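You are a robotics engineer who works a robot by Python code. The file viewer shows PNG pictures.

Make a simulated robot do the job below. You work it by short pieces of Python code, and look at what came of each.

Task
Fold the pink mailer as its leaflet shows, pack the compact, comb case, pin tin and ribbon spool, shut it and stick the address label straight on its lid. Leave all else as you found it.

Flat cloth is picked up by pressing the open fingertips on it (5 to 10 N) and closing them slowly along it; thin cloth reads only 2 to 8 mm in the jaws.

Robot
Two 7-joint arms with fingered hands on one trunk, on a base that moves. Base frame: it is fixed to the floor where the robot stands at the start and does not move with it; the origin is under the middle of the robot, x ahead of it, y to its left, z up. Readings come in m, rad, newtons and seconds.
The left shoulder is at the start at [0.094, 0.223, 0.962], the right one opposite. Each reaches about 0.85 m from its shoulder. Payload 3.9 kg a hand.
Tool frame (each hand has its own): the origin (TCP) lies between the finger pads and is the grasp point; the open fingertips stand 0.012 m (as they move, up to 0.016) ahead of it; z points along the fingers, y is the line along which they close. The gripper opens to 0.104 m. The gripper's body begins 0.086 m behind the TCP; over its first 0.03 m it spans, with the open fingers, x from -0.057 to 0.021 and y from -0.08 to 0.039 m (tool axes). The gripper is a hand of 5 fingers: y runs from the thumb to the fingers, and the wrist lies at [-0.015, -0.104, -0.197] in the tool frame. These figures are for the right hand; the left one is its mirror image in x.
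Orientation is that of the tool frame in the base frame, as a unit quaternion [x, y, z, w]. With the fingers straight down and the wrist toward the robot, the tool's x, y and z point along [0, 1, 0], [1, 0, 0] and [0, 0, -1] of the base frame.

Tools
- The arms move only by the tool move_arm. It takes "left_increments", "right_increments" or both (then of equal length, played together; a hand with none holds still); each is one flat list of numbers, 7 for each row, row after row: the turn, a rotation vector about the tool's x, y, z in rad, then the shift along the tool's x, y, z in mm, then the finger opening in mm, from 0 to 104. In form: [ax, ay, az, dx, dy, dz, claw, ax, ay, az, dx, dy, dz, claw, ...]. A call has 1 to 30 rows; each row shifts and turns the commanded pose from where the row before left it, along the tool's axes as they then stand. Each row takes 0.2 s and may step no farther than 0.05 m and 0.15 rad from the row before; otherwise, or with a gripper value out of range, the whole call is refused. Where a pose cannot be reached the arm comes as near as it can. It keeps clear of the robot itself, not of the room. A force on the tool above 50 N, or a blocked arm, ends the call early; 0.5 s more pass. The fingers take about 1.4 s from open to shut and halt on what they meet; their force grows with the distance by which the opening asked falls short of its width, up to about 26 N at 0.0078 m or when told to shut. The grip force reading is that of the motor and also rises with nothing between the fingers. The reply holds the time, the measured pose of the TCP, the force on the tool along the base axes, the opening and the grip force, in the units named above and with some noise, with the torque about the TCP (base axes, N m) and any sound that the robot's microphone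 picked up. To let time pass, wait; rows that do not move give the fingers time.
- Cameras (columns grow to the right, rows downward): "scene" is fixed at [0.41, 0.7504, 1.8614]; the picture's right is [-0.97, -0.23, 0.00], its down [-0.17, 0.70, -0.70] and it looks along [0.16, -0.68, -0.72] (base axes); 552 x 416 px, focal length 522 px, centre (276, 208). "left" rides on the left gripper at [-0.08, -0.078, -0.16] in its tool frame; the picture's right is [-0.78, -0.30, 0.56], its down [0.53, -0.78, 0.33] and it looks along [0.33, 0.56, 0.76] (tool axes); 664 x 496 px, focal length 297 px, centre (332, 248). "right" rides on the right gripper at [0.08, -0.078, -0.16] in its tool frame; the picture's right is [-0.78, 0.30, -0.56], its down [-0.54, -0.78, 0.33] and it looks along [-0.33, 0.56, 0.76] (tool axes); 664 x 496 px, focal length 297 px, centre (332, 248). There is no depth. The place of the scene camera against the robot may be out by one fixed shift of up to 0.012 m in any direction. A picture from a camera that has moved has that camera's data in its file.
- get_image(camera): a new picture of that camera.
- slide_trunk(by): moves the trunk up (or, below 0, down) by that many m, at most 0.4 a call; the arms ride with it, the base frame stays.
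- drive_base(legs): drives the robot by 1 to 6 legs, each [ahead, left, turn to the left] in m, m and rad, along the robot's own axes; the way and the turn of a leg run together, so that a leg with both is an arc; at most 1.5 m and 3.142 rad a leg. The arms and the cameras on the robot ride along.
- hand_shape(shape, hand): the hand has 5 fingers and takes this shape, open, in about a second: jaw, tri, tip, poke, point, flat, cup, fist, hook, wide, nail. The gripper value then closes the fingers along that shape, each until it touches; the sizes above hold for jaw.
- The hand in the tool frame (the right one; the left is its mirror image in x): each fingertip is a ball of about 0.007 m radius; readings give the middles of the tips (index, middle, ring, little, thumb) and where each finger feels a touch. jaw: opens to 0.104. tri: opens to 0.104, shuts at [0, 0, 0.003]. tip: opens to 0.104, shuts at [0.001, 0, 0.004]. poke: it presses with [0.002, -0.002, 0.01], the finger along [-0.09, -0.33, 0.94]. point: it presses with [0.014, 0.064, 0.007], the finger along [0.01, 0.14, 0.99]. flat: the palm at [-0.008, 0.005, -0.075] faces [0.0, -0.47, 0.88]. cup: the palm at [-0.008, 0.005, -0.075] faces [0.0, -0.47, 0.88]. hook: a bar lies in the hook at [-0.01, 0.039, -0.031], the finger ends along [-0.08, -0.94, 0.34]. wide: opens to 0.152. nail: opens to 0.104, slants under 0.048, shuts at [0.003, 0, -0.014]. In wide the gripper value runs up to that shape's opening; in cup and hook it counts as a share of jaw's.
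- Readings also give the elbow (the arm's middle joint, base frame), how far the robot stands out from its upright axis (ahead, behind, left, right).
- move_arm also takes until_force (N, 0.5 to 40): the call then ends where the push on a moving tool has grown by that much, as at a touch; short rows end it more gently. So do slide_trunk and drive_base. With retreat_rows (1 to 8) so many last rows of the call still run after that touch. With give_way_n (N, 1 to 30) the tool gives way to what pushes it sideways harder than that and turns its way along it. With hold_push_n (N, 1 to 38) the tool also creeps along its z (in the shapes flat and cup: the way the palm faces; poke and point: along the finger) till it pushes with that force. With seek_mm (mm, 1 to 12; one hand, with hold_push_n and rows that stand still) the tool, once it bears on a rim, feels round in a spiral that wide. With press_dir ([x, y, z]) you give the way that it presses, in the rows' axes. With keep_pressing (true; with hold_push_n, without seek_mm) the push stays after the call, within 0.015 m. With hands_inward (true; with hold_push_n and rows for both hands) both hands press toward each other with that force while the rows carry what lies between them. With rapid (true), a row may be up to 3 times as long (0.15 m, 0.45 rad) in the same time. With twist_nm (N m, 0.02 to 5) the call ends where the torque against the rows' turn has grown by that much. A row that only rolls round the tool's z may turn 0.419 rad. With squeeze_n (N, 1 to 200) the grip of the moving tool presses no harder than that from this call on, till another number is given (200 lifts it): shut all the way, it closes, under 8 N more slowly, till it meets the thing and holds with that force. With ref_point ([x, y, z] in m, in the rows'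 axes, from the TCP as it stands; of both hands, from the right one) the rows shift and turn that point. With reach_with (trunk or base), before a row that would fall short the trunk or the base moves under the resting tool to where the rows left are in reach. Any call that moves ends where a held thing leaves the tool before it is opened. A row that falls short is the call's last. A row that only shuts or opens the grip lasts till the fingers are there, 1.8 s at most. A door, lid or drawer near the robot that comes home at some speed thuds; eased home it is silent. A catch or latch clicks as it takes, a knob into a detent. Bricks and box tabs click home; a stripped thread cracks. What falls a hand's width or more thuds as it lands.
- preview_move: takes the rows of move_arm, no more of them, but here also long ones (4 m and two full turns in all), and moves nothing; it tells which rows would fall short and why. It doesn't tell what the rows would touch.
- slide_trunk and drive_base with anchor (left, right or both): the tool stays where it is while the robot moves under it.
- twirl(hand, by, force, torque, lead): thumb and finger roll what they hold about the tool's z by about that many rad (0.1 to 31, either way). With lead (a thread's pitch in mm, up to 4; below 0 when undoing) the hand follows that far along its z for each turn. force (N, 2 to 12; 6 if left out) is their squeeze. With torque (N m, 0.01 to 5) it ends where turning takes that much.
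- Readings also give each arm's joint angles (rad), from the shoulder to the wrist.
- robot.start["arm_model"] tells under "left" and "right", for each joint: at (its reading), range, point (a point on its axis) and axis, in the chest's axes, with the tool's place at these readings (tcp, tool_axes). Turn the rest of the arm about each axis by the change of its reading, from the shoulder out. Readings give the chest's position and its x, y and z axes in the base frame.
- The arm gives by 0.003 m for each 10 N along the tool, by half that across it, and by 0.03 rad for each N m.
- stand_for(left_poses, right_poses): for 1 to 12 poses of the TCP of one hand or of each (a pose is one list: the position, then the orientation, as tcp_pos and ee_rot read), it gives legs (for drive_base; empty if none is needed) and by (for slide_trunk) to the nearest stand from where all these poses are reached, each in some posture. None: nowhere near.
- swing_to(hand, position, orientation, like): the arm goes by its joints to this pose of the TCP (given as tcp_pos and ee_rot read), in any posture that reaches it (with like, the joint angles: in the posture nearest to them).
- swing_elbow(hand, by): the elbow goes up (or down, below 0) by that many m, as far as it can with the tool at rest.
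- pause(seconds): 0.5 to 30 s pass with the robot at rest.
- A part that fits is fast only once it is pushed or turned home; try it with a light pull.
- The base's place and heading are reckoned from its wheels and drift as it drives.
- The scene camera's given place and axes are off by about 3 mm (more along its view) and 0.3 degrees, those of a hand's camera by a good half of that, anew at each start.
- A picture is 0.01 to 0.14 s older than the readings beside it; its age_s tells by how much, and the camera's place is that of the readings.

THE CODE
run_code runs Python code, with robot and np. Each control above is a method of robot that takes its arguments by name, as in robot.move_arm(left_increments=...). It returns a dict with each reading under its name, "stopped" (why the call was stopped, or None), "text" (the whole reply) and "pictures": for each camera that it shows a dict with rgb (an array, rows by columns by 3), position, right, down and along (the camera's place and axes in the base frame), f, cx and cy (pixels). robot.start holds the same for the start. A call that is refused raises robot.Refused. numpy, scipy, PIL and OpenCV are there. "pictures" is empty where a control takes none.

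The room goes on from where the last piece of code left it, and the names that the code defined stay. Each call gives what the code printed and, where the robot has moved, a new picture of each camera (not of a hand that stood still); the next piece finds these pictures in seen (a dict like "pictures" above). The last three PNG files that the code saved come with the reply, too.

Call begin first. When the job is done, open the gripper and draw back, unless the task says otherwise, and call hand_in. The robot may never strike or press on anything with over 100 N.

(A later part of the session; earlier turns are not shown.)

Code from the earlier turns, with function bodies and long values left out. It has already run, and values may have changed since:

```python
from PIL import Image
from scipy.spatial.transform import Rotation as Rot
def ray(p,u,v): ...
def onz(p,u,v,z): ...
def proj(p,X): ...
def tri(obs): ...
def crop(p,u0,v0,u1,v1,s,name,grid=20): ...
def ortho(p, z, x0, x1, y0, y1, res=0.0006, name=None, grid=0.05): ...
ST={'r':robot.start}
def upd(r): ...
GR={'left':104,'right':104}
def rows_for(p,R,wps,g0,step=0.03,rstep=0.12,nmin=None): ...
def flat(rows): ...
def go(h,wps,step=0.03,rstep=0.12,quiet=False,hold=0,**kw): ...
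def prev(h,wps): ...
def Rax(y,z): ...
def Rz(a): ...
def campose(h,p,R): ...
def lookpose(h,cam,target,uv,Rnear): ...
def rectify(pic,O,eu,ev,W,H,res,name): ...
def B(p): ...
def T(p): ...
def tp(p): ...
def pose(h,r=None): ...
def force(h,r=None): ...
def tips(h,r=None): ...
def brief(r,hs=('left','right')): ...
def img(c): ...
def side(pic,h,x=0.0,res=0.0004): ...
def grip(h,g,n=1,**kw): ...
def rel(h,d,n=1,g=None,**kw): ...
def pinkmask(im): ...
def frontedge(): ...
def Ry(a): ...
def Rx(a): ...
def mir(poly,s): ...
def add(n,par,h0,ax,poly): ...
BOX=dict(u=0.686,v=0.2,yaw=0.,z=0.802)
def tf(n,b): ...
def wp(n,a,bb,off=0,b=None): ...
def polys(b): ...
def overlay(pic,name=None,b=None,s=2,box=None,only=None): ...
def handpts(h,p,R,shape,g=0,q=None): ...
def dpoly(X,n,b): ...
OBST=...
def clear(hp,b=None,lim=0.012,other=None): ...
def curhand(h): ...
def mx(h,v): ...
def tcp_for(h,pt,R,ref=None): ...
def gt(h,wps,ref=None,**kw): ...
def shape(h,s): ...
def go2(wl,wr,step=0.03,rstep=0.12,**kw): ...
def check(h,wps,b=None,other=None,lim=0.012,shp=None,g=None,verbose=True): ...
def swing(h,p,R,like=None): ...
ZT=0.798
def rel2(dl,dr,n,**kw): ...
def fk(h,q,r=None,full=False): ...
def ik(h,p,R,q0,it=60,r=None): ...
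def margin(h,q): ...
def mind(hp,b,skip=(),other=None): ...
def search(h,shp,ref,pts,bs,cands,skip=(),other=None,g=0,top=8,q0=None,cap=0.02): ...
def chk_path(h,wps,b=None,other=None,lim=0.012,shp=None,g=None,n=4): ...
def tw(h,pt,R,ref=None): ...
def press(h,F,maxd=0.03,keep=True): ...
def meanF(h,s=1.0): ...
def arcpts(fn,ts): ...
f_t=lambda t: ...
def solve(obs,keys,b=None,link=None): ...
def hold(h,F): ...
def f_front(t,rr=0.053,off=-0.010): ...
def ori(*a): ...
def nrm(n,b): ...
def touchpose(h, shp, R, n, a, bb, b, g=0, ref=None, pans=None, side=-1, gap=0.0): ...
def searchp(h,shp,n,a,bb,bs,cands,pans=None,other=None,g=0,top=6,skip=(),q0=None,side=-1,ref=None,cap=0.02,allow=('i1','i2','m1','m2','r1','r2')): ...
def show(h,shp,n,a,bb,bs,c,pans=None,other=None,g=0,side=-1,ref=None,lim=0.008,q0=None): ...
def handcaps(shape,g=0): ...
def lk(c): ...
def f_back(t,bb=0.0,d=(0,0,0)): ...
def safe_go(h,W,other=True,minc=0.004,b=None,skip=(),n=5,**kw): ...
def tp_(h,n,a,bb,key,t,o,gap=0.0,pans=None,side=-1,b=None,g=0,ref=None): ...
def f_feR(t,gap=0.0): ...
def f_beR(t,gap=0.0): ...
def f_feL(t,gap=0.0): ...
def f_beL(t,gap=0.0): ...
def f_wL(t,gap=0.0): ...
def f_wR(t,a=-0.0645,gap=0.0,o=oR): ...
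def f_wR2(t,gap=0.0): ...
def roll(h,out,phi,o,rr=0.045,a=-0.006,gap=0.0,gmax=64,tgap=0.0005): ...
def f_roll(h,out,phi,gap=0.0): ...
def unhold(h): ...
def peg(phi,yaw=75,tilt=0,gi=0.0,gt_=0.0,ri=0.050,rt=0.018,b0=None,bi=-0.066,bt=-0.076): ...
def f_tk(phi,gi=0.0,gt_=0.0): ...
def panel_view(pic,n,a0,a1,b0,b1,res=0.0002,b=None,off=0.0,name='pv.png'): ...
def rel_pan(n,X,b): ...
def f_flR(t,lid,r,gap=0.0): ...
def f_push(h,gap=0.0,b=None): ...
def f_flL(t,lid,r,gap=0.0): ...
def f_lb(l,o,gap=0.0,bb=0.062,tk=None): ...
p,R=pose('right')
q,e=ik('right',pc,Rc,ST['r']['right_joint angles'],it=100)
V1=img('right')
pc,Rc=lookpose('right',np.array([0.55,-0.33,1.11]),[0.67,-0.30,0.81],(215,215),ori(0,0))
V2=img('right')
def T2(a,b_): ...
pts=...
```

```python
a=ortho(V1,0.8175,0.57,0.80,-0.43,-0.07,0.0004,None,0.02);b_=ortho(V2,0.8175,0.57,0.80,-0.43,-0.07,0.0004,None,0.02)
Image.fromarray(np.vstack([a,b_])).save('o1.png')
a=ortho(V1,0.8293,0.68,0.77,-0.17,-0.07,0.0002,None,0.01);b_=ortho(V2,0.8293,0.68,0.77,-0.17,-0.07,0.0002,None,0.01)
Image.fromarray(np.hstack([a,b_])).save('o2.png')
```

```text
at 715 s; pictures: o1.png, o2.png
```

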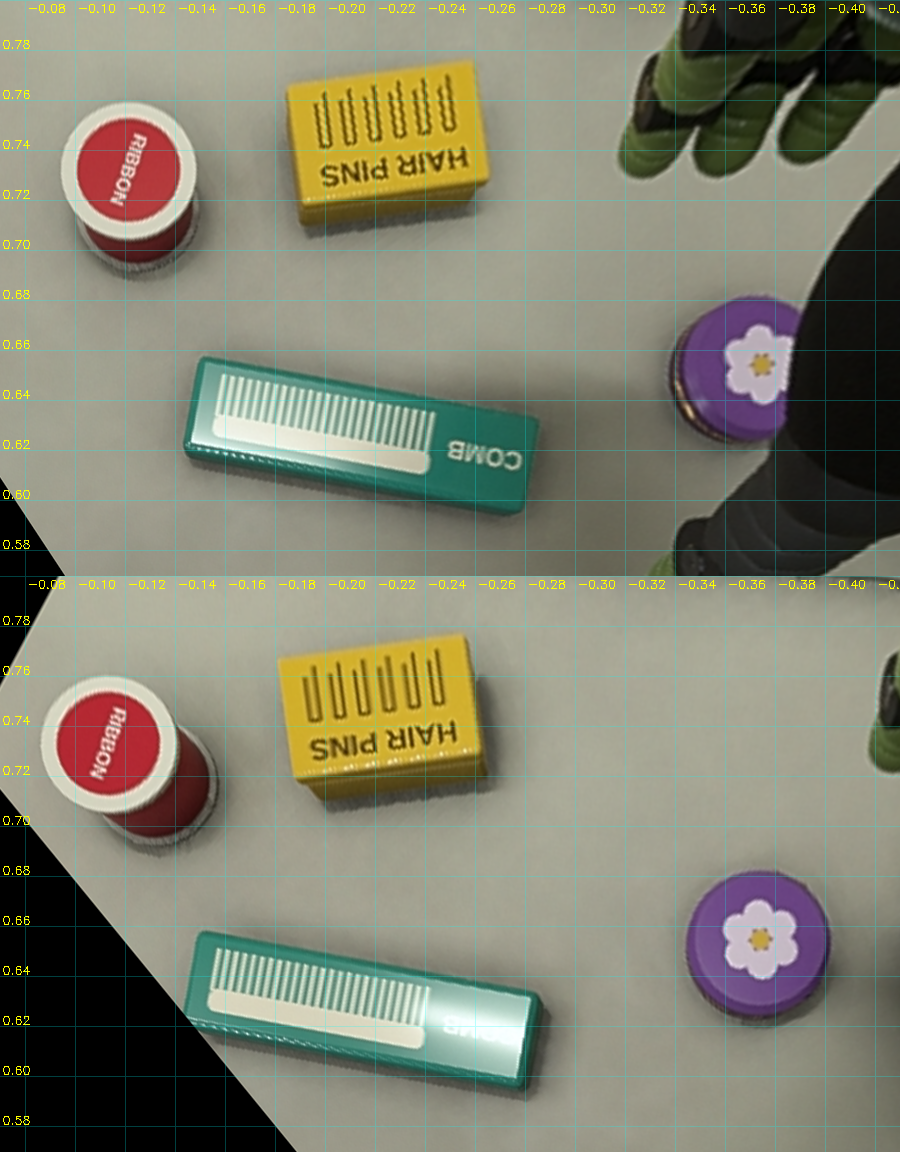

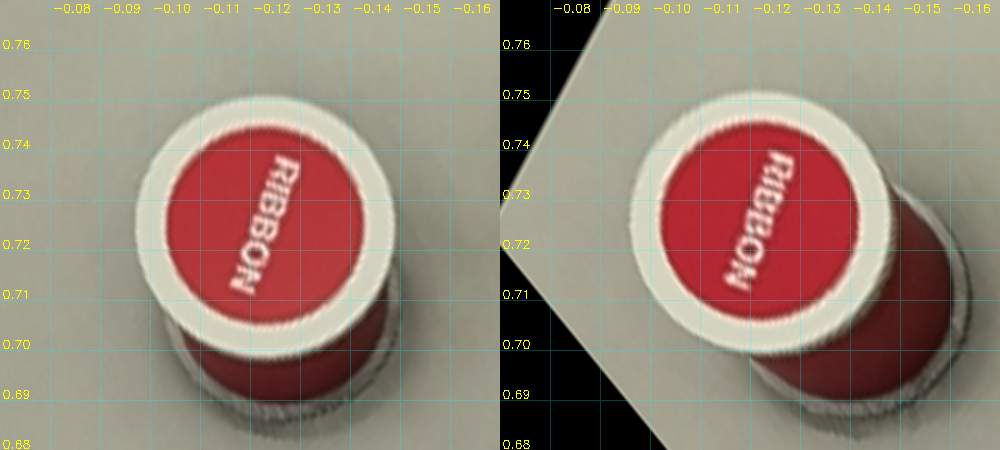

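```python
IT={'compact':dict(c=[0.653,-0.374],w=0.058,h=0.019),'comb':dict(c=[0.626,-0.2147],w=0.038,h=0.018,yaw=-10.1),'tin':dict(c=[0.7435,-0.224],w=0.048,h=0.025,yaw=7.8),'spool':dict(c=[0.7245,-0.1228],w=0.052,h=0.031)}
FS=[('base',['i2','m2','r2','t2','t1','l2']),('table',['i2','m2','r2','t2','t1','l2'])]
def room(a,bb,psi,g,hz=0.017,pitch=0,roll=0):
    R=ori(psi,pitch,roll);p=wp('base',a,bb,hz);q,e=ik('right',p,R,[1.1,0.7,-1.0,1.8,1.2,-1.1,0],it=100)
    m=mind(handpts('right',p,R,'jaw',g,q),BOX,FS);return round(m[0]*1000),m[1],round(float(margin('right',q)),2)
for psi in (0,20,35,50,65,80,95): print('compact',psi,room(-0.028,-0.060,psi,66),room(-0.025,-0.055,psi,66))
for a in (0.015,0.022,0.028): print('comb',a,room(a,0.028,0,46),room(a,0.028,0,46,pitch=6))
for bb in (0.04,0.048,0.055): print('tin',bb,room(-0.02,bb,90,56),room(-0.02,bb,90,56,pitch=8))
for psi in (0,15,-15): print('spool',psi,room(-0.02,0.008,psi,60,0.024),room(-0.012,0.008,psi,60,0.024))
```

```text
compact 0 (-6, 'inR/l0', 0.49) (-2, 'front/t0', 0.49)
compact 20 (-4, 'front/t0', 0.71) (-1, 'front/t0', 0.73)
compact 35 (0, 'front/t0', 0.76) (3, 'front/t0', 0.77)
compact 50 (4, 'inR/t0', 0.83) (9, 'inR/t0', 0.85)
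compact 65 (-3, 'ridR/t0', 0.93) (2, 'ridR/t0', 0.94)
compact 80 (-6, 'ridR/t0', 0.88) (-1, 'ridR/t0', 0.88)
compact 95 (-8, 'inR/t0', 0.75) (-8, 'flR/wrist', 0.75)
comb 0.015 (9, 'back/i0', 0.54) (13, 'back/i0', 0.55)
comb 0.022 (2, 'back/i0', 0.53) (6, 'back/i0', 0.54)
comb 0.028 (-4, 'back/i0', 0.52) (0, 'back/i0', 0.54)
tin 0.04 (-5, 'tuck/wrist', 0.63) (-20, 'flR/wrist', 0.68)
tin 0.048 (-5, 'tuck/wrist', 0.61) (-13, 'flR/wrist', 0.66)
tin 0.055 (-5, 'tuck/wrist', 0.59) (-6, 'flR/wrist', 0.64)
spool 0 (5, 'front/t0', 0.45) (13, 'front/t0', 0.46)
spool 15 (6, 'front/t0', 0.62) (13, 'front/t0', 0.63)
spool -15 (7, 'front/t0', 0.28) (15, 'front/t0', 0.3)
at 715 s; pictures: none, as the robot has not moved
```

```python
def gR(psi,lean=0,pitch=0): return ori(psi,pitch)*Rot.from_rotvec([0,np.radians(lean),0])
print(gR(90,15).apply([0,0,1]))
def room(a,bb,R,g,hz=0.017):
    p=wp('base',a,bb,hz);q,e=ik('right',p,R,[1.1,0.7,-1.0,1.8,1.2,-1.1,0],it=100)
    m=mind(handpts('right',p,R,'jaw',g,q),BOX,FS);return round(m[0]*1000),m[1],round(float(margin('right',q)),2)
for bb in (0.035,0.04,0.048): print('tin',bb,[room(-0.02,bb,gR(90,l),56,0.02) for l in (-10,-18,10,18)])
for psi in (40,50,60): print('compact',psi,[room(a,bb,gR(psi),66) for a,bb in ((-0.025,-0.058),(-0.028,-0.052),(-0.02,-0.06),(-0.03,-0.045))])
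```

```text
[-0.2588  0.     -0.9659]
tin 0.035 [(16, 'inL/i0', 0.72), (16, 'inL/i0', 0.76), (-19, 'tuck/wrist', 0.56), (-39, 'lid/wrist', 0.4)]
tin 0.04 [(11, 'inL/i0', 0.7), (11, 'inL/i0', 0.75), (-19, 'tuck/wrist', 0.55), (-39, 'lid/wrist', 0.39)]
tin 0.048 [(3, 'inL/i0', 0.68), (3, 'inL/i0', 0.73), (-19, 'tuck/wrist', 0.53), (-39, 'lid/wrist', 0.37)]
compact 40 [(5, 'front/t0', 0.79), (2, 'front/t0', 0.78), (9, 'inR/t0', 0.81), (0, 'front/t0', 0.78)]
compact 50 [(6, 'inR/t0', 0.84), (6, 'front/t0', 0.84), (4, 'inR/t0', 0.87), (4, 'front/t0', 0.83)]
compact 60 [(1, 'ridR/t0', 0.91), (7, 'ridR/t0', 0.9), (-1, 'ridR/t0', 0.93), (9, 'front/t0', 0.9)]
at 715 s; pictures: none, as the robot has not moved
```

```python
h2=lambda x:(x+.5)/2-.5
print(onz(V2,h2(637),h2(582),ZT),onz(V2,h2(708),h2(562),0.877),onz(V2,h2(705),h2(816),0.877),onz(V2,h2(901),h2(800),0.877),onz(V1,h2(755),h2(833),ZT),onz(V1,h2(860),h2(868),0.877))
shape('right','tri');grip('right',76,4)
p,R=pose('right');print((R.inv().apply(tips('right')-p)*1000).round(0))
def gpose(c,R,hz,xo=-0.002):
    # TCP pose so that the item's centre lies at tool x=xo, TCP hz over the table
    d=R.apply([1,0,0]);d[2]=0;d/=np.linalg.norm(d)
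    return np.array([c[0],c[1],ZT+hz])-d*xo
Rg=gR(10);pg=gpose(IT['compact']['c'],Rg,0.016)
q,e=ik('right',pg,Rg,ST['r']['right_joint angles'],it=100);print(q.round(2),e,margin('right',q))
safe_go('right',[(pg+np.array([0,0,0.10]),Rg),(pg+np.array([0,0,0.045]),Rg)],step=0.02,hold=3,skip=[('disp',['l0','l1','l2','r2','r1','palm'])])
pr=img('right');_=ortho(pr,0.8175,0.60,0.71,-0.43,-0.32,0.0002,'o1.png',0.01)
```

```text
[ 0.6664 -0.4399  0.798 ] [ 0.6646 -0.4401  0.877 ] [ 0.5661 -0.483   0.877 ] [ 0.6132 -0.5885  0.877 ] [ 0.5661 -0.4904  0.798 ] [ 0.5677 -0.4896  0.877 ]
[[  9.  44.   4.]
 [ -8.  45.   3.]
 [-24.  -7. -56.]
 [-36.  -8. -62.]
 [  0. -46.   3.]]
[ 0.86  0.79 -0.15  0.77  1.05 -1.15 -0.71] 9.055998012699435e-05 0.4168125685907641
right p [ 0.6507 -0.3688  0.8588] y [ 0.98  0.17 -0.  ] z [-0. -0. -1.] F [-0.6  0.3  0.3] gap 0.0769 gf 0.0
   left_mean force: [0.12, -0.14, -0.29] | right_mean force: [0.24, 0.12, -0.06]
at 719 s; pictures: scene, right, o1.png
```

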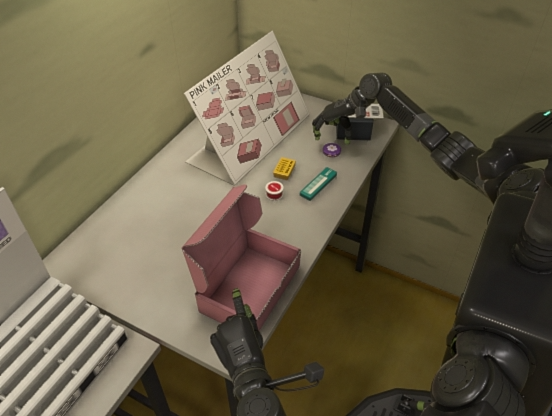

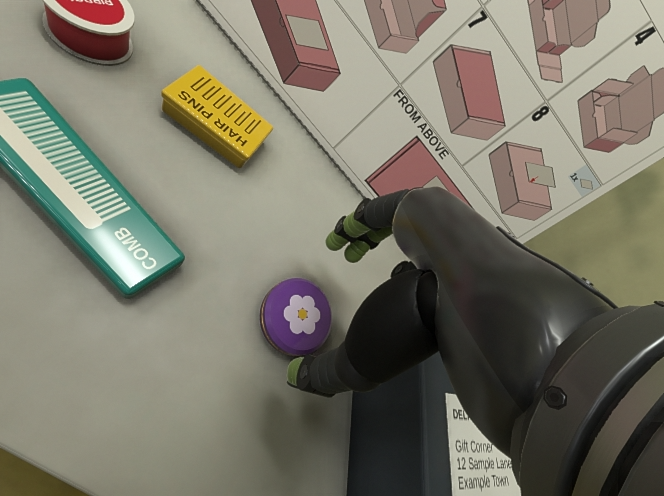

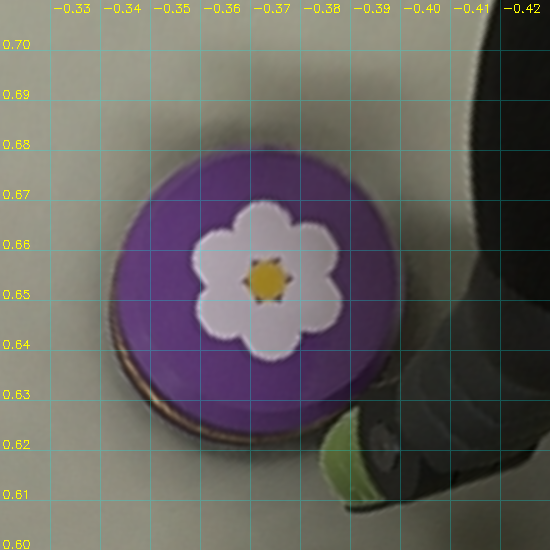

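```python
_hc0=handcaps
def handcaps(shape,g=0):
    if shape!='tri': return _hc0(shape,g)
    C=[c for c in _hc0('jaw',g) if c[0][0] not in 'rl']
    C=[(n,(a[0]+(3 if n[0] in 'im' and n[1:]!='0' else 0),)+tuple(a[1:]),(b[0]+(3 if n[0] in 'im' else 0),)+tuple(b[1:]),r) for n,a,b,r in C]
    return C+[c for c in _hc0('point',g) if c[0][0] in 'rl']
OBST['disp']=([0.566,-0.59,0.8],[0.71,-0.44,0.882])
pg=gpose([0.653,-0.3735],Rg,0.0145,0.0)
r=go('right',[(pg+np.array([0,0,0.02]),Rg),(pg,Rg)],step=0.005,until_force=3,hold=0)
r=go('right',[(pg,Rg)],hold=1)
r=grip('right',0,1,squeeze_n=8);brief(r,('right',))
r=grip('right',0,3);brief(r,('right',))
r=rel('right',[0,0,0.04],6);brief(r,('right',))
```

```text
right p [ 0.6544 -0.3749  0.8132] y [ 0.98  0.17 -0.  ] z [-0. -0. -1.] F [ 0.4  0.5 -0.3] gap 0.0769 gf 0.1
right p [ 0.6523 -0.3729  0.8126] y [0.98 0.18 0.  ] z [ 0. -0. -1.] F [-0.2  0.  -1. ] gap 0.0769 gf 0.1
right p [ 0.6523 -0.373   0.8125] y [ 0.98  0.17 -0.  ] z [-0. -0. -1.] F [-0.   0.5  0.1] gap 0.0524 gf 8.3
   left_mean force: [0.06, 0.08, 0.09] | right_mean force: [0.16, 0.01, 0.35] | right_touch: [[0.0073, 0.0262, 0.0041], [-0.0076, 0.0263, 0.0046], -, -, [-0.0018, -0.0307, 0.0023]]
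right p [ 0.6524 -0.373   0.8127] y [ 0.98  0.17 -0.  ] z [-0. -0. -1.] F [0.  0.  0.5] gap 0.0506 gf 8.3
   left_mean force: [0.06, -0.27, -0.22] | right_mean force: [0.25, -0.06, 0.49] | right_touch: [[0.0082, 0.027, 0.005], [-0.0086, 0.0266, 0.0041], -, -, [-0.0016, -0.0304, 0.0033]]
right p [ 0.6514 -0.3737  0.8516] y [ 0.98  0.17 -0.  ] z [-0. -0. -1.] F [ 0.2 -0.1 -0.6] gap 0.0509 gf 8.3
   right_touch: [[0.0077, 0.0262, 0.0035], [-0.0077, 0.0264, 0.0042], -, -, [-0.0012, -0.0303, 0.0025]]
at 726 s; pictures: scene, right
```

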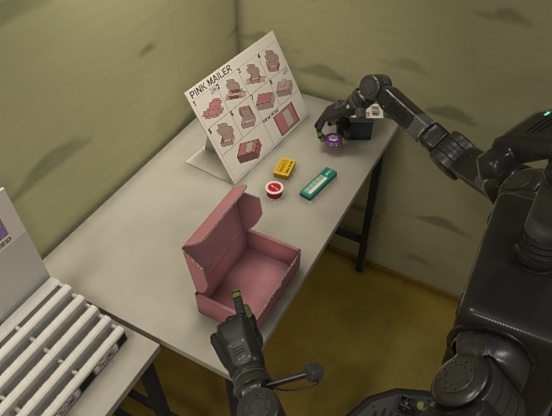

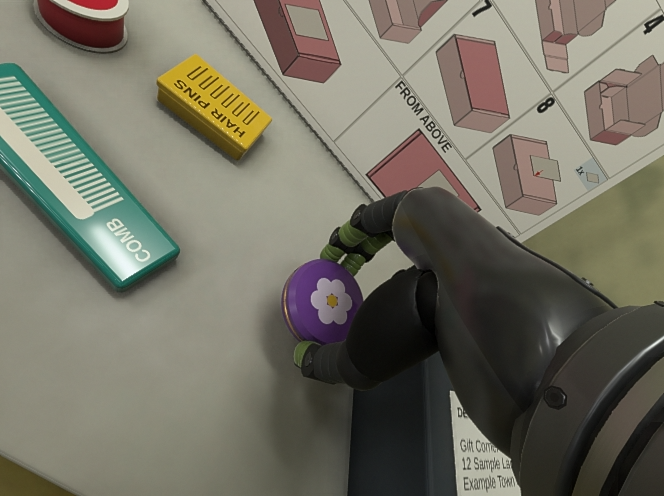

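```python
del OBST['compact']
pc,Rc=lookpose('left',np.array([0.50,0.40,1.17]),[0.617,0.19,0.81],(470,220),ori(-30,0))
q,e=ik('left',pc,Rc,ST['r']['left_joint angles'],it=100);print(pc,q.round(2),e,margin('left',q))
safe_go('left',[(pc,Rc)],step=0.03)
Rp=gR(52);pp=wp('base',-0.027,-0.056,0.0165)+Rp.apply([0,0.002,0])
print(mind(handpts('right',pp,Rp,'tri',60),BOX,FS))
p,R=pose('right');GR['right']=0
def carry(W,g,**kw):
    # check the path with the real opening g, move with the grip shut
    p,R=pose('right');q=ST['r']['right_joint angles'];o=curhand('left');worst=(1,'')
    for w in W:
        p1,R1=np.array(w[0]),w[1];rv=(R.inv()*R1).as_rotvec()
        for t in np.linspace(0,1,max(4,int(np.linalg.norm(p1-p)/0.012)))[1:]:
            pp_=p+(p1-p)*t;RR=R*Rot.from_rotvec(rv*t);q,e=ik('right',pp_,RR,q)
            if e>0.004: raise RuntimeError('reach %s'%pp_)
            worst=min(worst,mind(handpts('right',pp_,RR,ST['r']['right_shape'],g,q),BOX,FS,o))
        p,R=p1,R1
    print('worst',worst)
    if worst[0]<0.002: raise RuntimeError('not clear')
    return go('right',W,**kw)
carry([(np.array([0.63,-0.33,0.915]),Rg),(np.array([0.57,0.02,0.915]),gR(40)),(np.array([pp[0],pp[1],0.905]),Rp)],52,step=0.03,hold=3)
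pl=img('left');overlay(pl,'o2.png',BOX,s=2,only=['lid','tuck','flR','flL','back','base','front','inR','inL'])
```

```text
[0.6004 0.3886 1.003 ] [ 2.23  0.92 -2.26  1.76  2.07 -0.61  0.02] 4.157641664596832e-05 0.30502002803162354
left p [0.5981 0.3896 1.0039] y [ 0.82 -0.57  0.06] z [-0.06 -0.19 -0.98] F [-0.  -0.2  0. ] gap 0.0959 gf 0.1
   right_touch: [[0.0084, 0.0263, 0.0039], [-0.0082, 0.0262, 0.0039], -, -, [-0.0007, -0.0298, 0.0034]]
(np.float64(0.008627650474098452), 'ridR/t0')
worst (np.float64(0.007075536417812299), 'flR/palm')
right p [0.5925 0.1406 0.9042] y [0.62 0.79 0.  ] z [ 0. -0. -1.] F [-0.8  0.7 -0.6] gap 0.0509 gf 8.0
   left_mean force: [-0.09, -0.15, 0.03] | right_mean force: [-0.04, 0.14, -0.52] | right_touch: [[0.0082, 0.0257, 0.0038], [-0.0069, 0.0256, 0.004], -, -, [-0.0007, -0.0311, 0.0028]]
at 736 s; pictures: scene, right, left, o2.png
```

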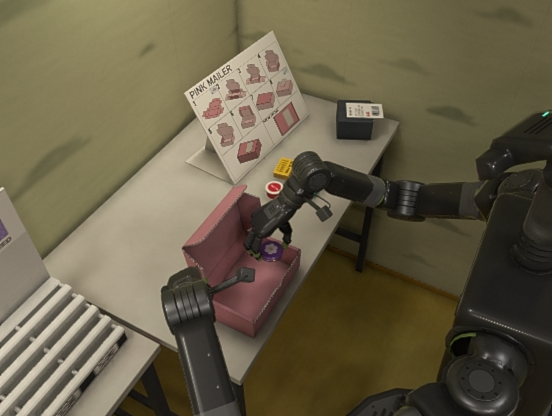

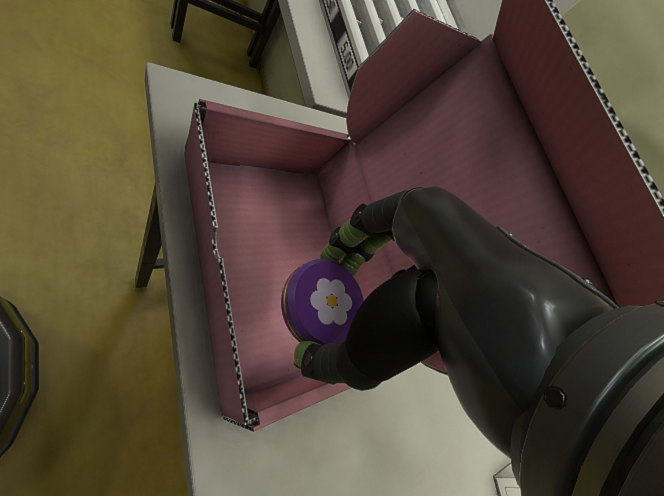

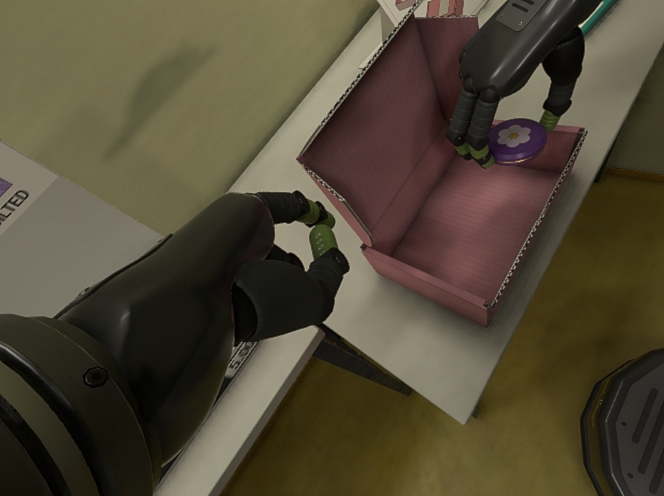

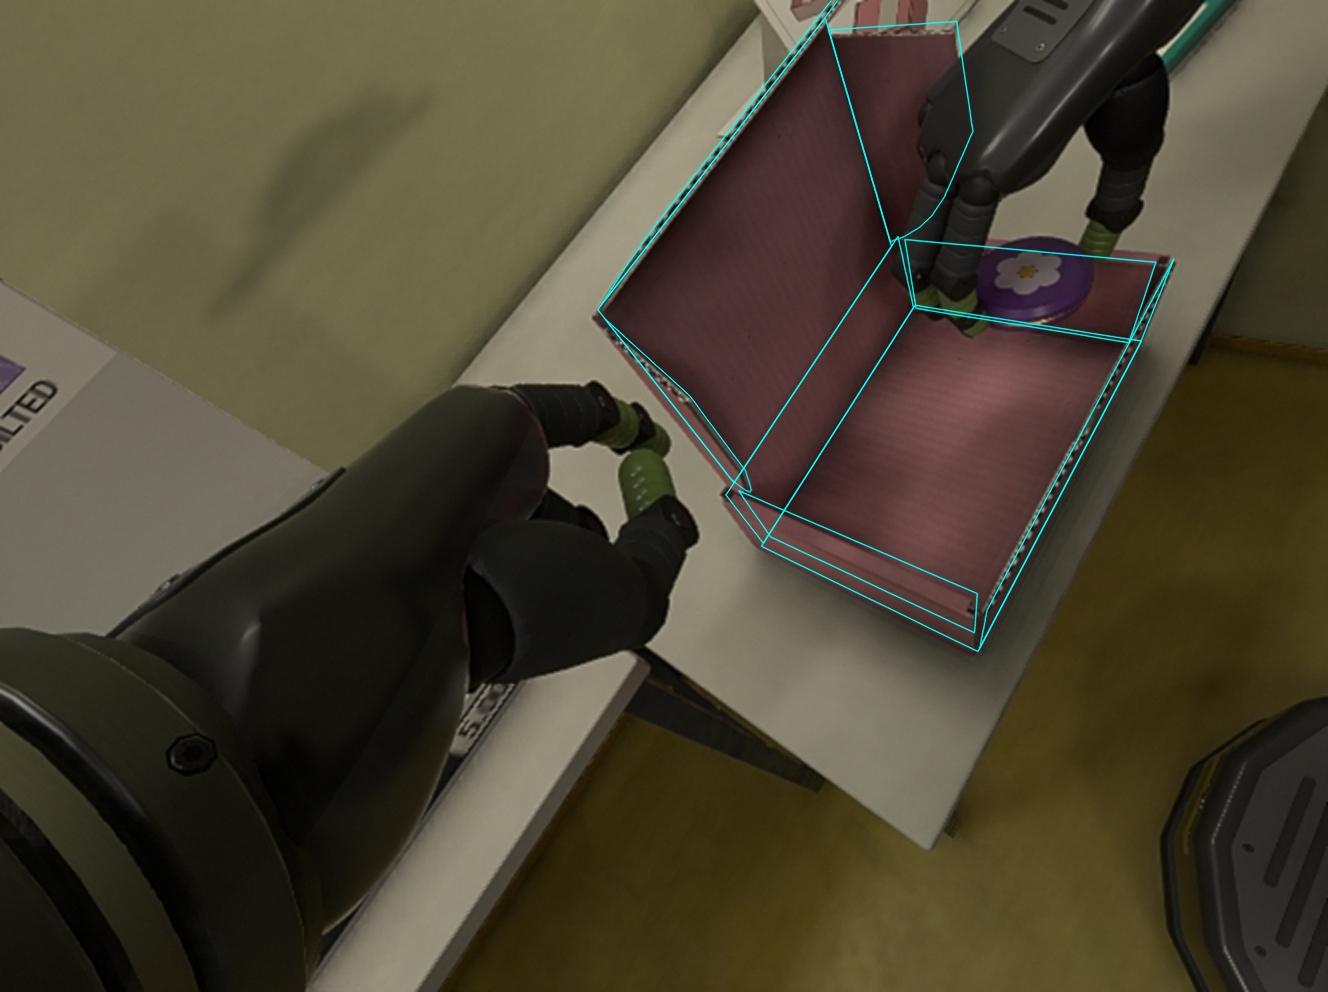

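```python
pp=wp('base',-0.029,-0.058,0.0165)+Rp.apply([0,0.002,0]);print(pp,mind(handpts('right',pp,Rp,'tri',58),BOX,FS))
carry([(pp+np.array([0,0,0.05]),Rp),(pp+np.array([0,0,0.005]),Rp)],52,step=0.005,until_force=2.5)
pr=img('right');pl=img('left')
_=crop(pl,400,90,620,260,5,'o2.png')
```

```text
[0.5892 0.1396 0.8185] (np.float64(0.006787345821405312), 'inR/t0')
worst (np.float64(0.007804477300153715), 'ridR/t0')
right p [0.5869 0.1402 0.8235] y [ 0.61  0.79 -0.  ] z [ 0. -0. -1.] F [-0.2 -0.  -0.4] gap 0.0509 gf 7.9
   right_touch: [[0.0088, 0.0258, 0.004], [-0.0072, 0.0262, 0.004], -, -, [-0.0004, -0.0312, 0.0035]]
at 740 s; pictures: scene, right, o2.png
```

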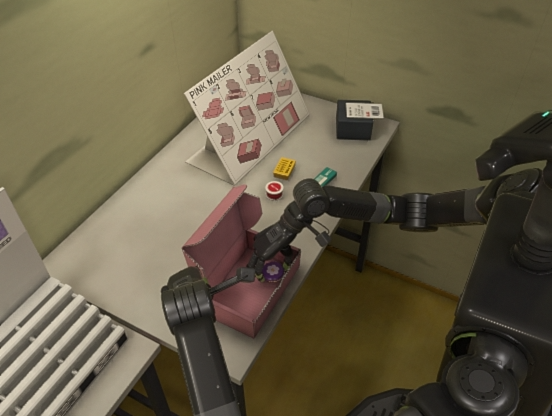

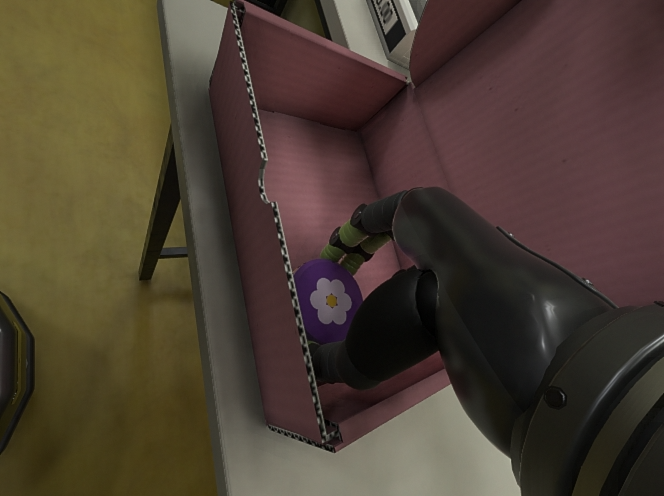

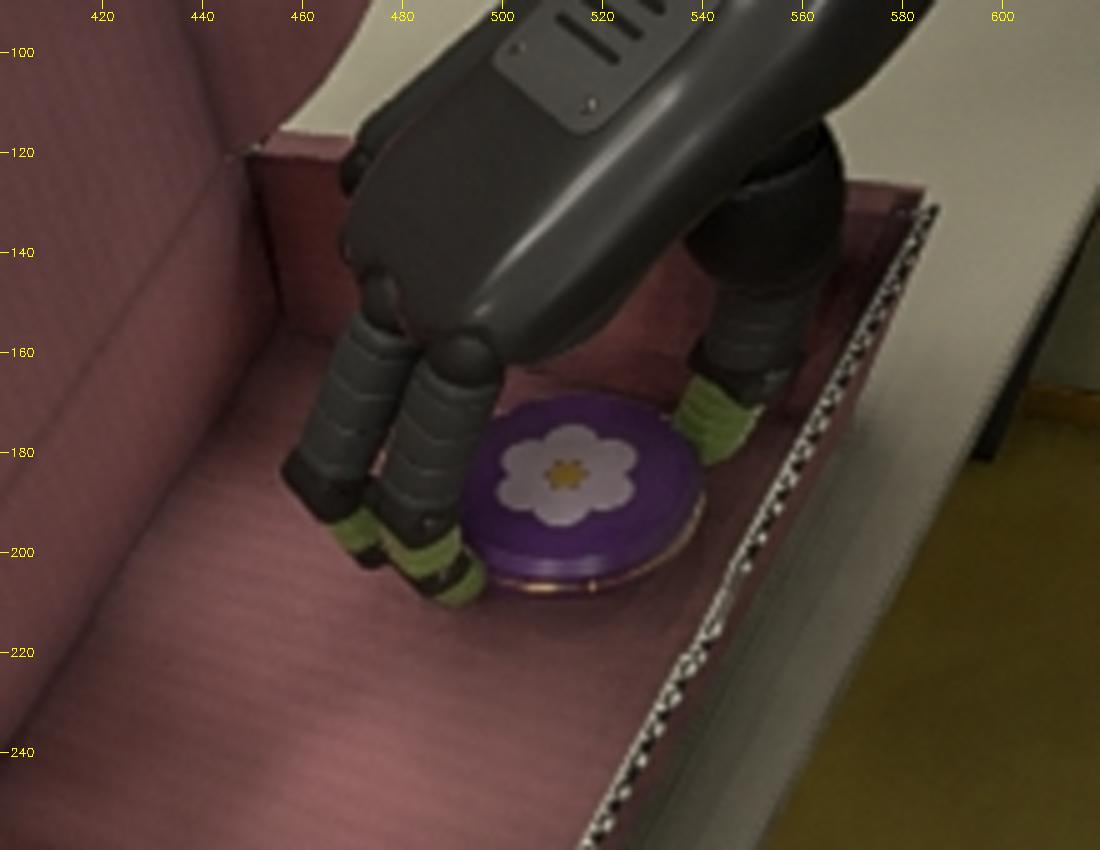

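```python
p,R=pose('right')
r=go('right',[(np.array([0.5875,0.137,p[2]]),Rp),(np.array([0.5875,0.137,0.812]),Rp)],step=0.0015,until_force=2)
print(r['stopped'])
r=grip('right',60,4);brief(r,('right',))
r=rel('right',[0.001,0.002,0.03],5,until_force=3);brief(r,('right',))
r=rel('right',[0,0.002,0.06],5);brief(r,('right',))
pr=img('right');_=ortho(pr,0.8215,0.52,0.72,0.06,0.33,0.0003,'o1.png',0.02)
```

```text
right p [0.5877 0.1382 0.8152] y [ 0.62  0.79 -0.  ] z [ 0. -0. -1.] F [-0.3 -0.5  0.4] gap 0.0505 gf 7.7
   right_touch: [[0.0084, 0.027, 0.005], [-0.0077, 0.0275, 0.004], -, -, [0.0013, -0.0307, 0.003]] | stopped in row 11 (right hand): the force on the tool changed by as much as was asked; the commanded pose now lies on the row's line, as far along as the tool got
  STOPPED: stopped in row 11 (right hand): the force on the tool changed by as much as was asked; the commanded pose now lies on the row's line, as far along as the tool got
stopped in row 11 (right hand): the force on the tool changed by as much as was asked; the commanded pose now lies on the row's line, as far along as the tool got
right p [0.5875 0.1384 0.8151] y [ 0.62  0.79 -0.  ] z [ 0. -0. -1.] F [-0.9  0.2  0.5] gap 0.0599 gf 0.1
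   left_mean force: [0.1, -0.04, 0.15] | right_mean force: [-0.39, -0.35, 0.51] | right_touch: [-, [-0.0118, 0.0369, 0.0114], -, -, -]
right p [0.5887 0.14   0.8462] y [ 0.62  0.79 -0.  ] z [ 0. -0. -1.] F [ 0.5 -0.1  0.5] gap 0.0607 gf 0.1
right p [0.5888 0.1414 0.9075] y [ 0.62  0.79 -0.  ] z [ 0. -0. -1.] F [-0.5 -0.8  0.6] gap 0.0607 gf 0.1
at 747 s; pictures: scene, right, o1.png
```

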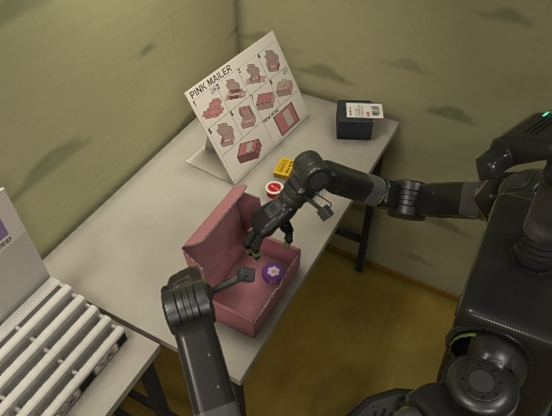

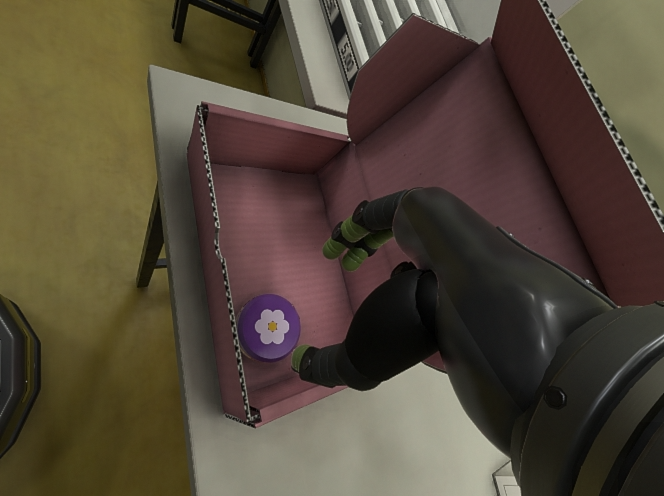

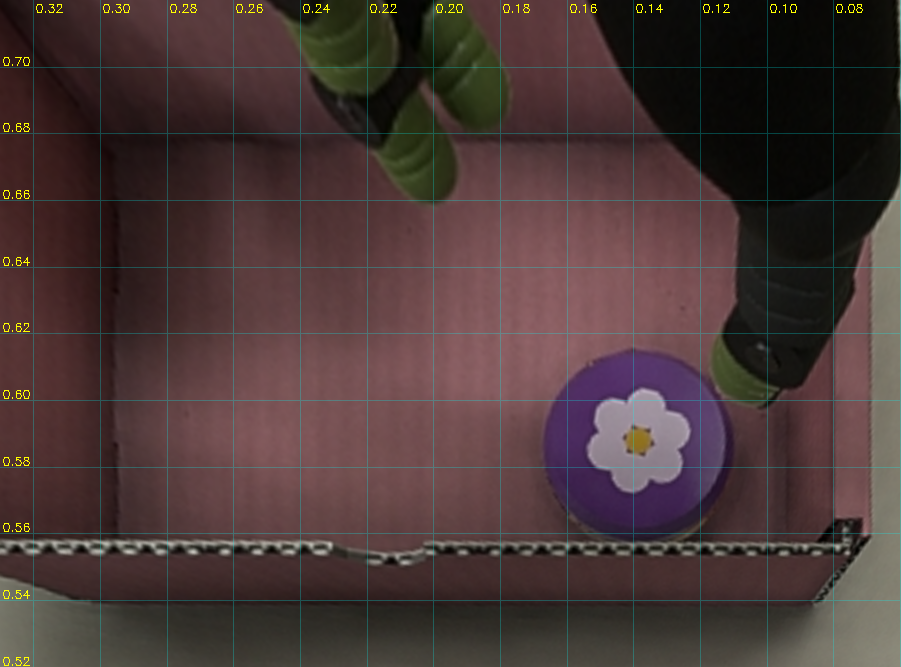

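```python
def addbox(n,a0,a1,b0,b1,h): OBST[n]=([BOX['u']+a0,BOX['v']+b0,0.80],[BOX['u']+a1,BOX['v']+b1,0.8025+h])
addbox('compact',-0.055,-0.005,-0.083,-0.032,0.019)
p,R=pose('right')
safe_go('right',[(p+np.array([-0.03,-0.05,0.015]),R),(np.array([0.58,-0.08,0.92]),gR(15))],step=0.03)
shape('right','jaw');grip('right',56,4)
Rg=gR(IT['comb']['yaw'],0,3);pg=gpose(IT['comb']['c'],Rg,0.0145,-0.004)
safe_go('right',[(pg+np.array([0,0,0.08]),Rg),(pg+np.array([0,0,0.04]),Rg)],step=0.02,hold=3)
pr=img('right');_=ortho(pr,0.816,0.58,0.68,-0.30,-0.13,0.0002,'o1.png',0.01);print(pg)
```

```text
right p [ 0.5795 -0.0783  0.917 ] y [ 0.97  0.26 -0.  ] z [-0.01  0.01 -1.  ] F [-0.7 -0.4 -0.7] gap 0.0607 gf 0.2
right p [ 0.6263 -0.2118  0.8493] y [ 0.98 -0.17  0.06] z [ 0.05 -0.01 -1.  ] F [ 0.2  0.4 -0.4] gap 0.0554 gf 0.0
   left_mean force: [0.4, -0.11, -0.14] | right_mean force: [-0.02, -0.2, -0.26]
[ 0.6267 -0.2108  0.8125]
at 755 s; pictures: scene, right, o1.png
```

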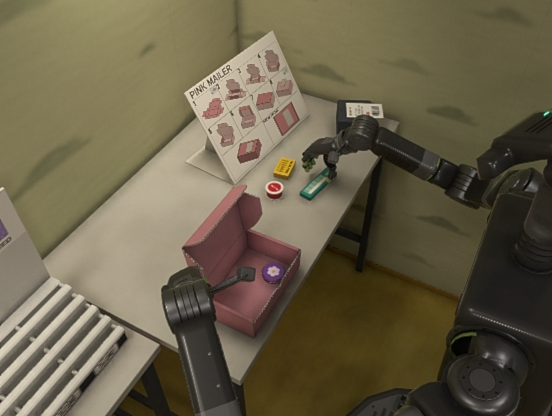

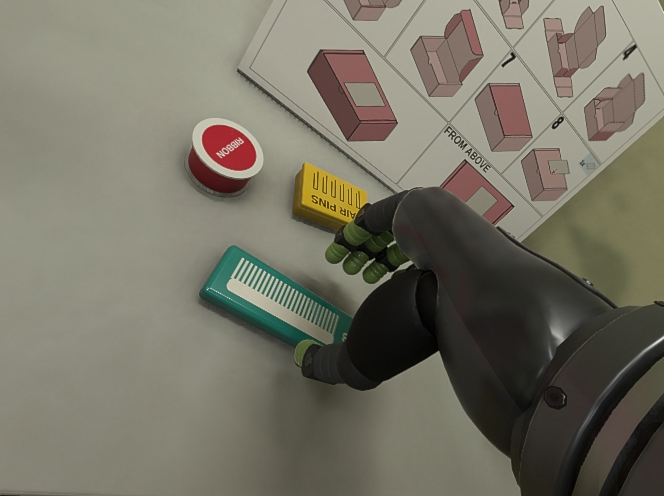

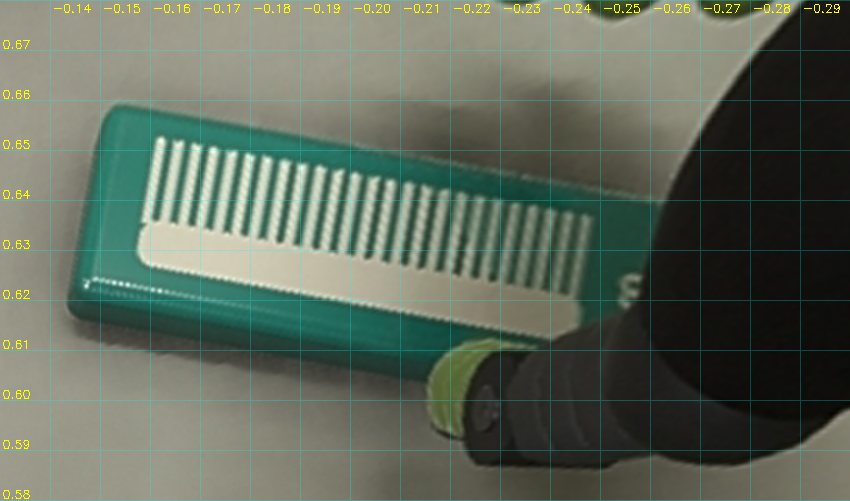

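```python
pg=gpose([0.627,-0.2155],Rg,0.0150,-0.004)
r=go('right',[(pg+np.array([0,0,0.02]),Rg),(pg,Rg)],step=0.004,until_force=3)
r=go('right',[(pg,Rg)],hold=1)
r=grip('right',0,1,squeeze_n=8)
r=grip('right',0,3);brief(r,('right',))
r=rel('right',[0,0,0.04],6);brief(r,('right',))
```

```text
right p [ 0.6292 -0.212   0.8145] y [ 0.98 -0.17  0.05] z [ 0.05 -0.01 -1.  ] F [-0.7  0.3  0.6] gap 0.0554 gf 0.0
right p [ 0.628  -0.2126  0.8132] y [ 0.98 -0.17  0.05] z [ 0.05 -0.01 -1.  ] F [0.7 0.1 0.2] gap 0.0554 gf 0.0
   right_touch: [-, -, -, -, [0.0041, -0.0401, 0.0116]]
right p [ 0.6279 -0.2126  0.813 ] y [ 0.98 -0.18  0.05] z [ 0.05 -0.01 -1.  ] F [0.4 0.5 0.4] gap 0.0348 gf 8.1
   left_mean force: [-0.16, 0.12, 0.19] | right_mean force: [-0.32, 0.12, 0.82] | right_touch: [[0.0056, 0.0186, 0.0046], [-0.0112, 0.0183, 0.004], [-0.0269, 0.0173, 0.0007], -, [0.0016, -0.0225, 0.0042]]
right p [ 0.6276 -0.2118  0.853 ] y [ 0.98 -0.17  0.05] z [ 0.05 -0.01 -1.  ] F [-1.  -0.5  0.3] gap 0.0345 gf 8.0
   right_touch: [[0.0062, 0.0186, 0.0039], [-0.0106, 0.0183, 0.0039], [-0.0273, 0.0167, -0.0002], -, [0.0003, -0.022, 0.0038]]
at 762 s; pictures: scene, right
```

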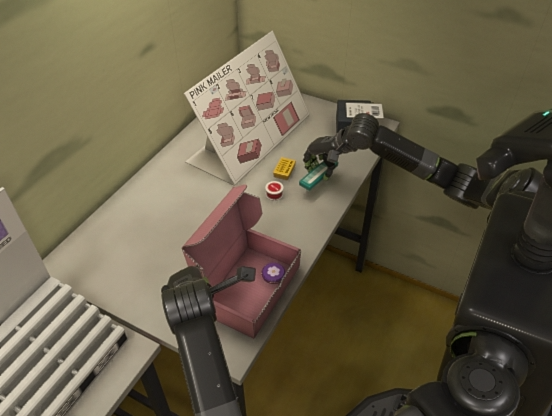

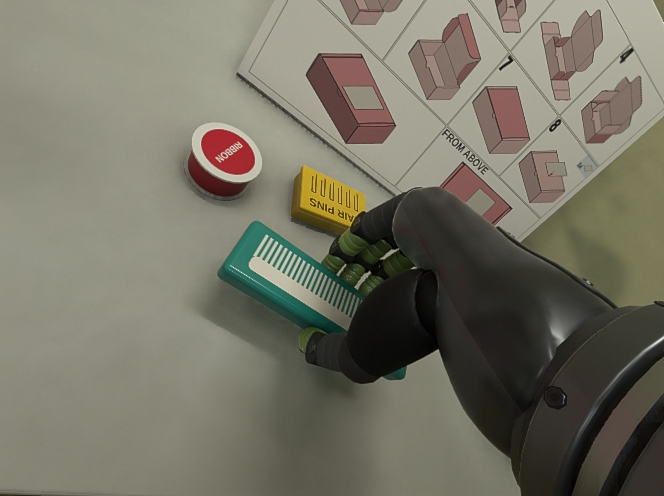

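```python
del OBST['comb']
pr=img('right');p,R=pose('right')
for uv in ((257,221),(218,270),(403,379)): print((R.inv().apply(onz(pr,*uv,p[2]+0.002)-p)*1000).round(1))
Rp=gR(4,0,3);pp=wp('base',0.020,0.018,0.0155)+Rp.apply([0.003,0.002,0]);print(pp,mind(handpts('right',pp,Rp,'jaw',45),BOX,FS))
carry([(np.array([0.60,-0.18,0.915]),Rg),(np.array([0.565,-0.02,0.915]),Rp),(np.array([0.565,pp[1],0.915]),Rp),(np.array([pp[0]-0.008,pp[1],0.895]),Rp),(pp+np.array([0,0,0.03]),Rp)],36,step=0.025,hold=3)
pr=img('right');pl=img('left')
_=crop(pl,360,100,620,330,4,'o2.png')
```

```text
[63.2 23.3 -1. ]
[ 67.6 -17.2  -3.1]
[-74.4 -20.1  -2.8]
[0.6388 0.2171 0.8176] (np.float64(0.002515132553446644), 'back/l0')
worst (np.float64(0.008509998691392328), 'lid/r0')
right p [0.6393 0.2182 0.851 ] y [1.   0.07 0.05] z [ 0.05  0.01 -1.  ] F [ 0.6 -0.  -1.2] gap 0.0333 gf 8.2
   left_mean force: [0.15, -0.03, -0.02] | right_mean force: [0.2, 0.19, -0.28] | right_touch: [[0.0057, 0.0175, 0.0039], [-0.0115, 0.0173, 0.0046], [-0.027, 0.018, 0.0], -, [-0.001, -0.022, 0.0028]]
at 768 s; pictures: scene, right, o2.png
```

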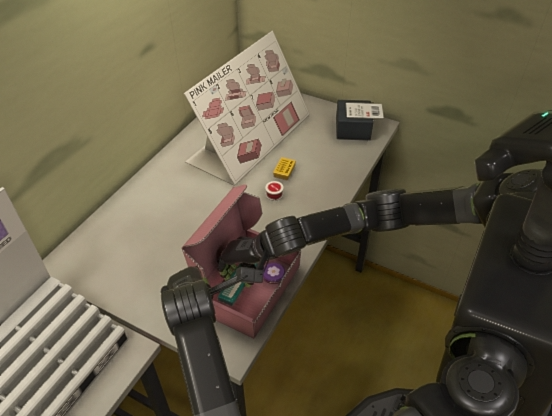

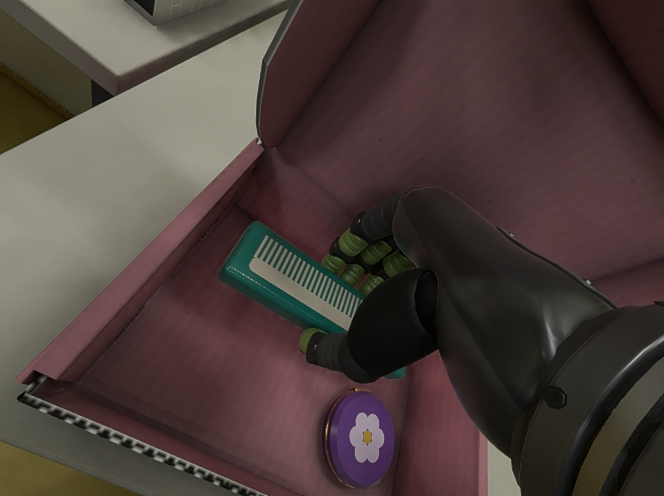

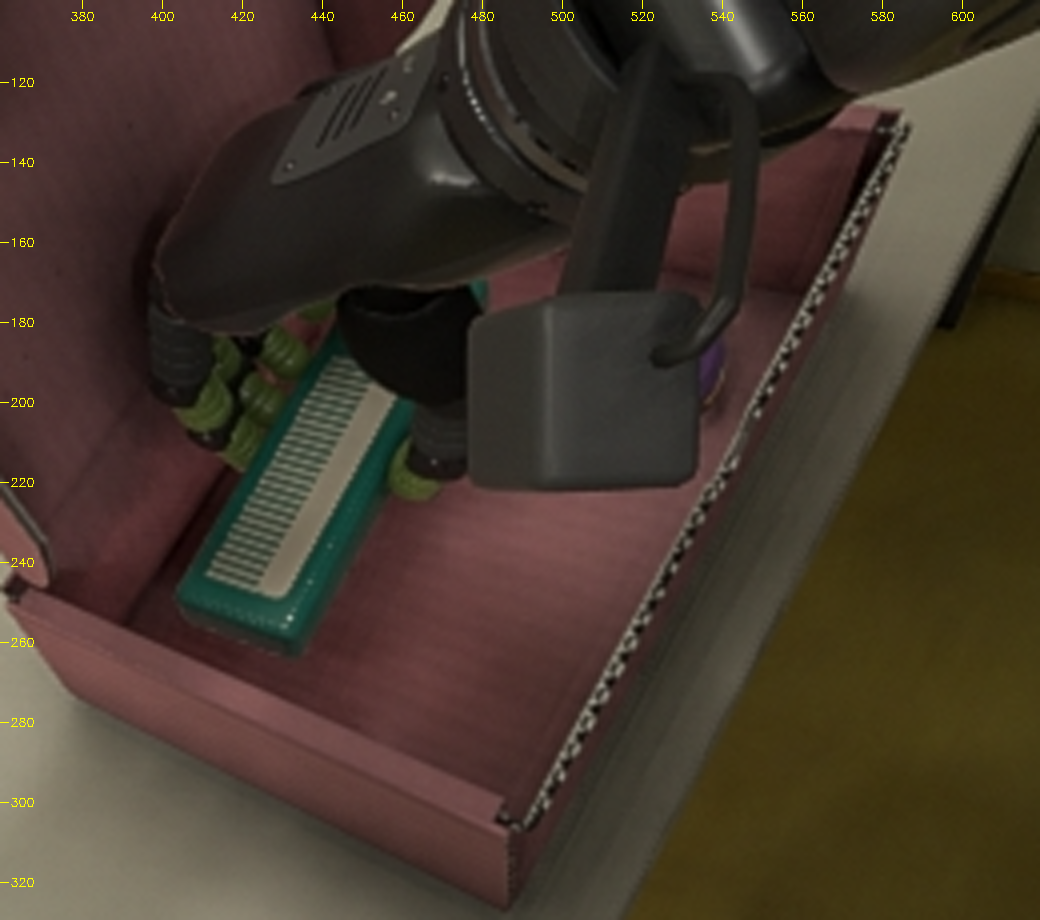

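```python
pq=pp+np.array([-0.002,0,0])
r=go('right',[(pq+np.array([0,0,0.008]),Rp)],step=0.004,until_force=2.5)
if not r['stopped']: r=go('right',[(pq+np.array([0,0,-0.006]),Rp)],step=0.0015,until_force=2)
r=grip('right',43,4);brief(r,('right',))
r=rel('right',[-0.001,0,0.025],5,until_force=3);brief(r,('right',))
r=rel('right',[-0.03,0,0.02],4);brief(r,('right',))
pr=img('right');_=ortho(pr,0.8205,0.52,0.72,0.06,0.33,0.0003,'o1.png',0.02)
```

```text
right p [0.6375 0.2151 0.8242] y [1.   0.06 0.05] z [ 0.05  0.01 -1.  ] F [ 0.7  0.1 -0.3] gap 0.0333 gf 8.4
   right_touch: [[0.006, 0.0175, 0.0043], [-0.0109, 0.018, 0.0038], [-0.027, 0.0181, 0.0002], -, [-0.0013, -0.0219, 0.0029]]
right p [0.6373 0.2176 0.8182] y [1.   0.06 0.05] z [ 0.05  0.   -1.  ] F [-0.3 -0.3 -0.2] gap 0.0333 gf 7.7
   right_touch: [[0.0054, 0.0184, 0.0043], [-0.0104, 0.0178, 0.0044], [-0.0262, 0.0168, 0.0001], -, [-0.0002, -0.0226, 0.0033]] | stopped in row 7 (right hand): the force on the tool changed by as much as was asked; the commanded pose now lies on the row's line, as far along as the tool got
  STOPPED: stopped in row 7 (right hand): the force on the tool changed by as much as was asked; the commanded pose now lies on the row's line, as far along as the tool got
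right p [0.637  0.218  0.8182] y [1.   0.07 0.05] z [ 0.05  0.01 -1.  ] F [-0.9  0.2  1. ] gap 0.0442 gf 0.1
   left_mean force: [-0.16, -0.08, 0.01] | right_mean force: [-0.6, 0.0, 0.74] | right_touch: [-, [-0.0125, 0.0605, -0.0335], -, -, [0.004, -0.0372, 0.0118]]
right p [0.635  0.2174 0.8425] y [1.   0.07 0.05] z [ 0.05  0.01 -1.  ] F [ 0.2  0.  -0.2] gap 0.0428 gf 0.0
right p [0.6056 0.2171 0.861 ] y [1.   0.07 0.05] z [ 0.05  0.   -1.  ] F [ 1.2 -0.4  0.4] gap 0.0428 gf 0.0
at 776 s; pictures: scene, right, o1.png
```

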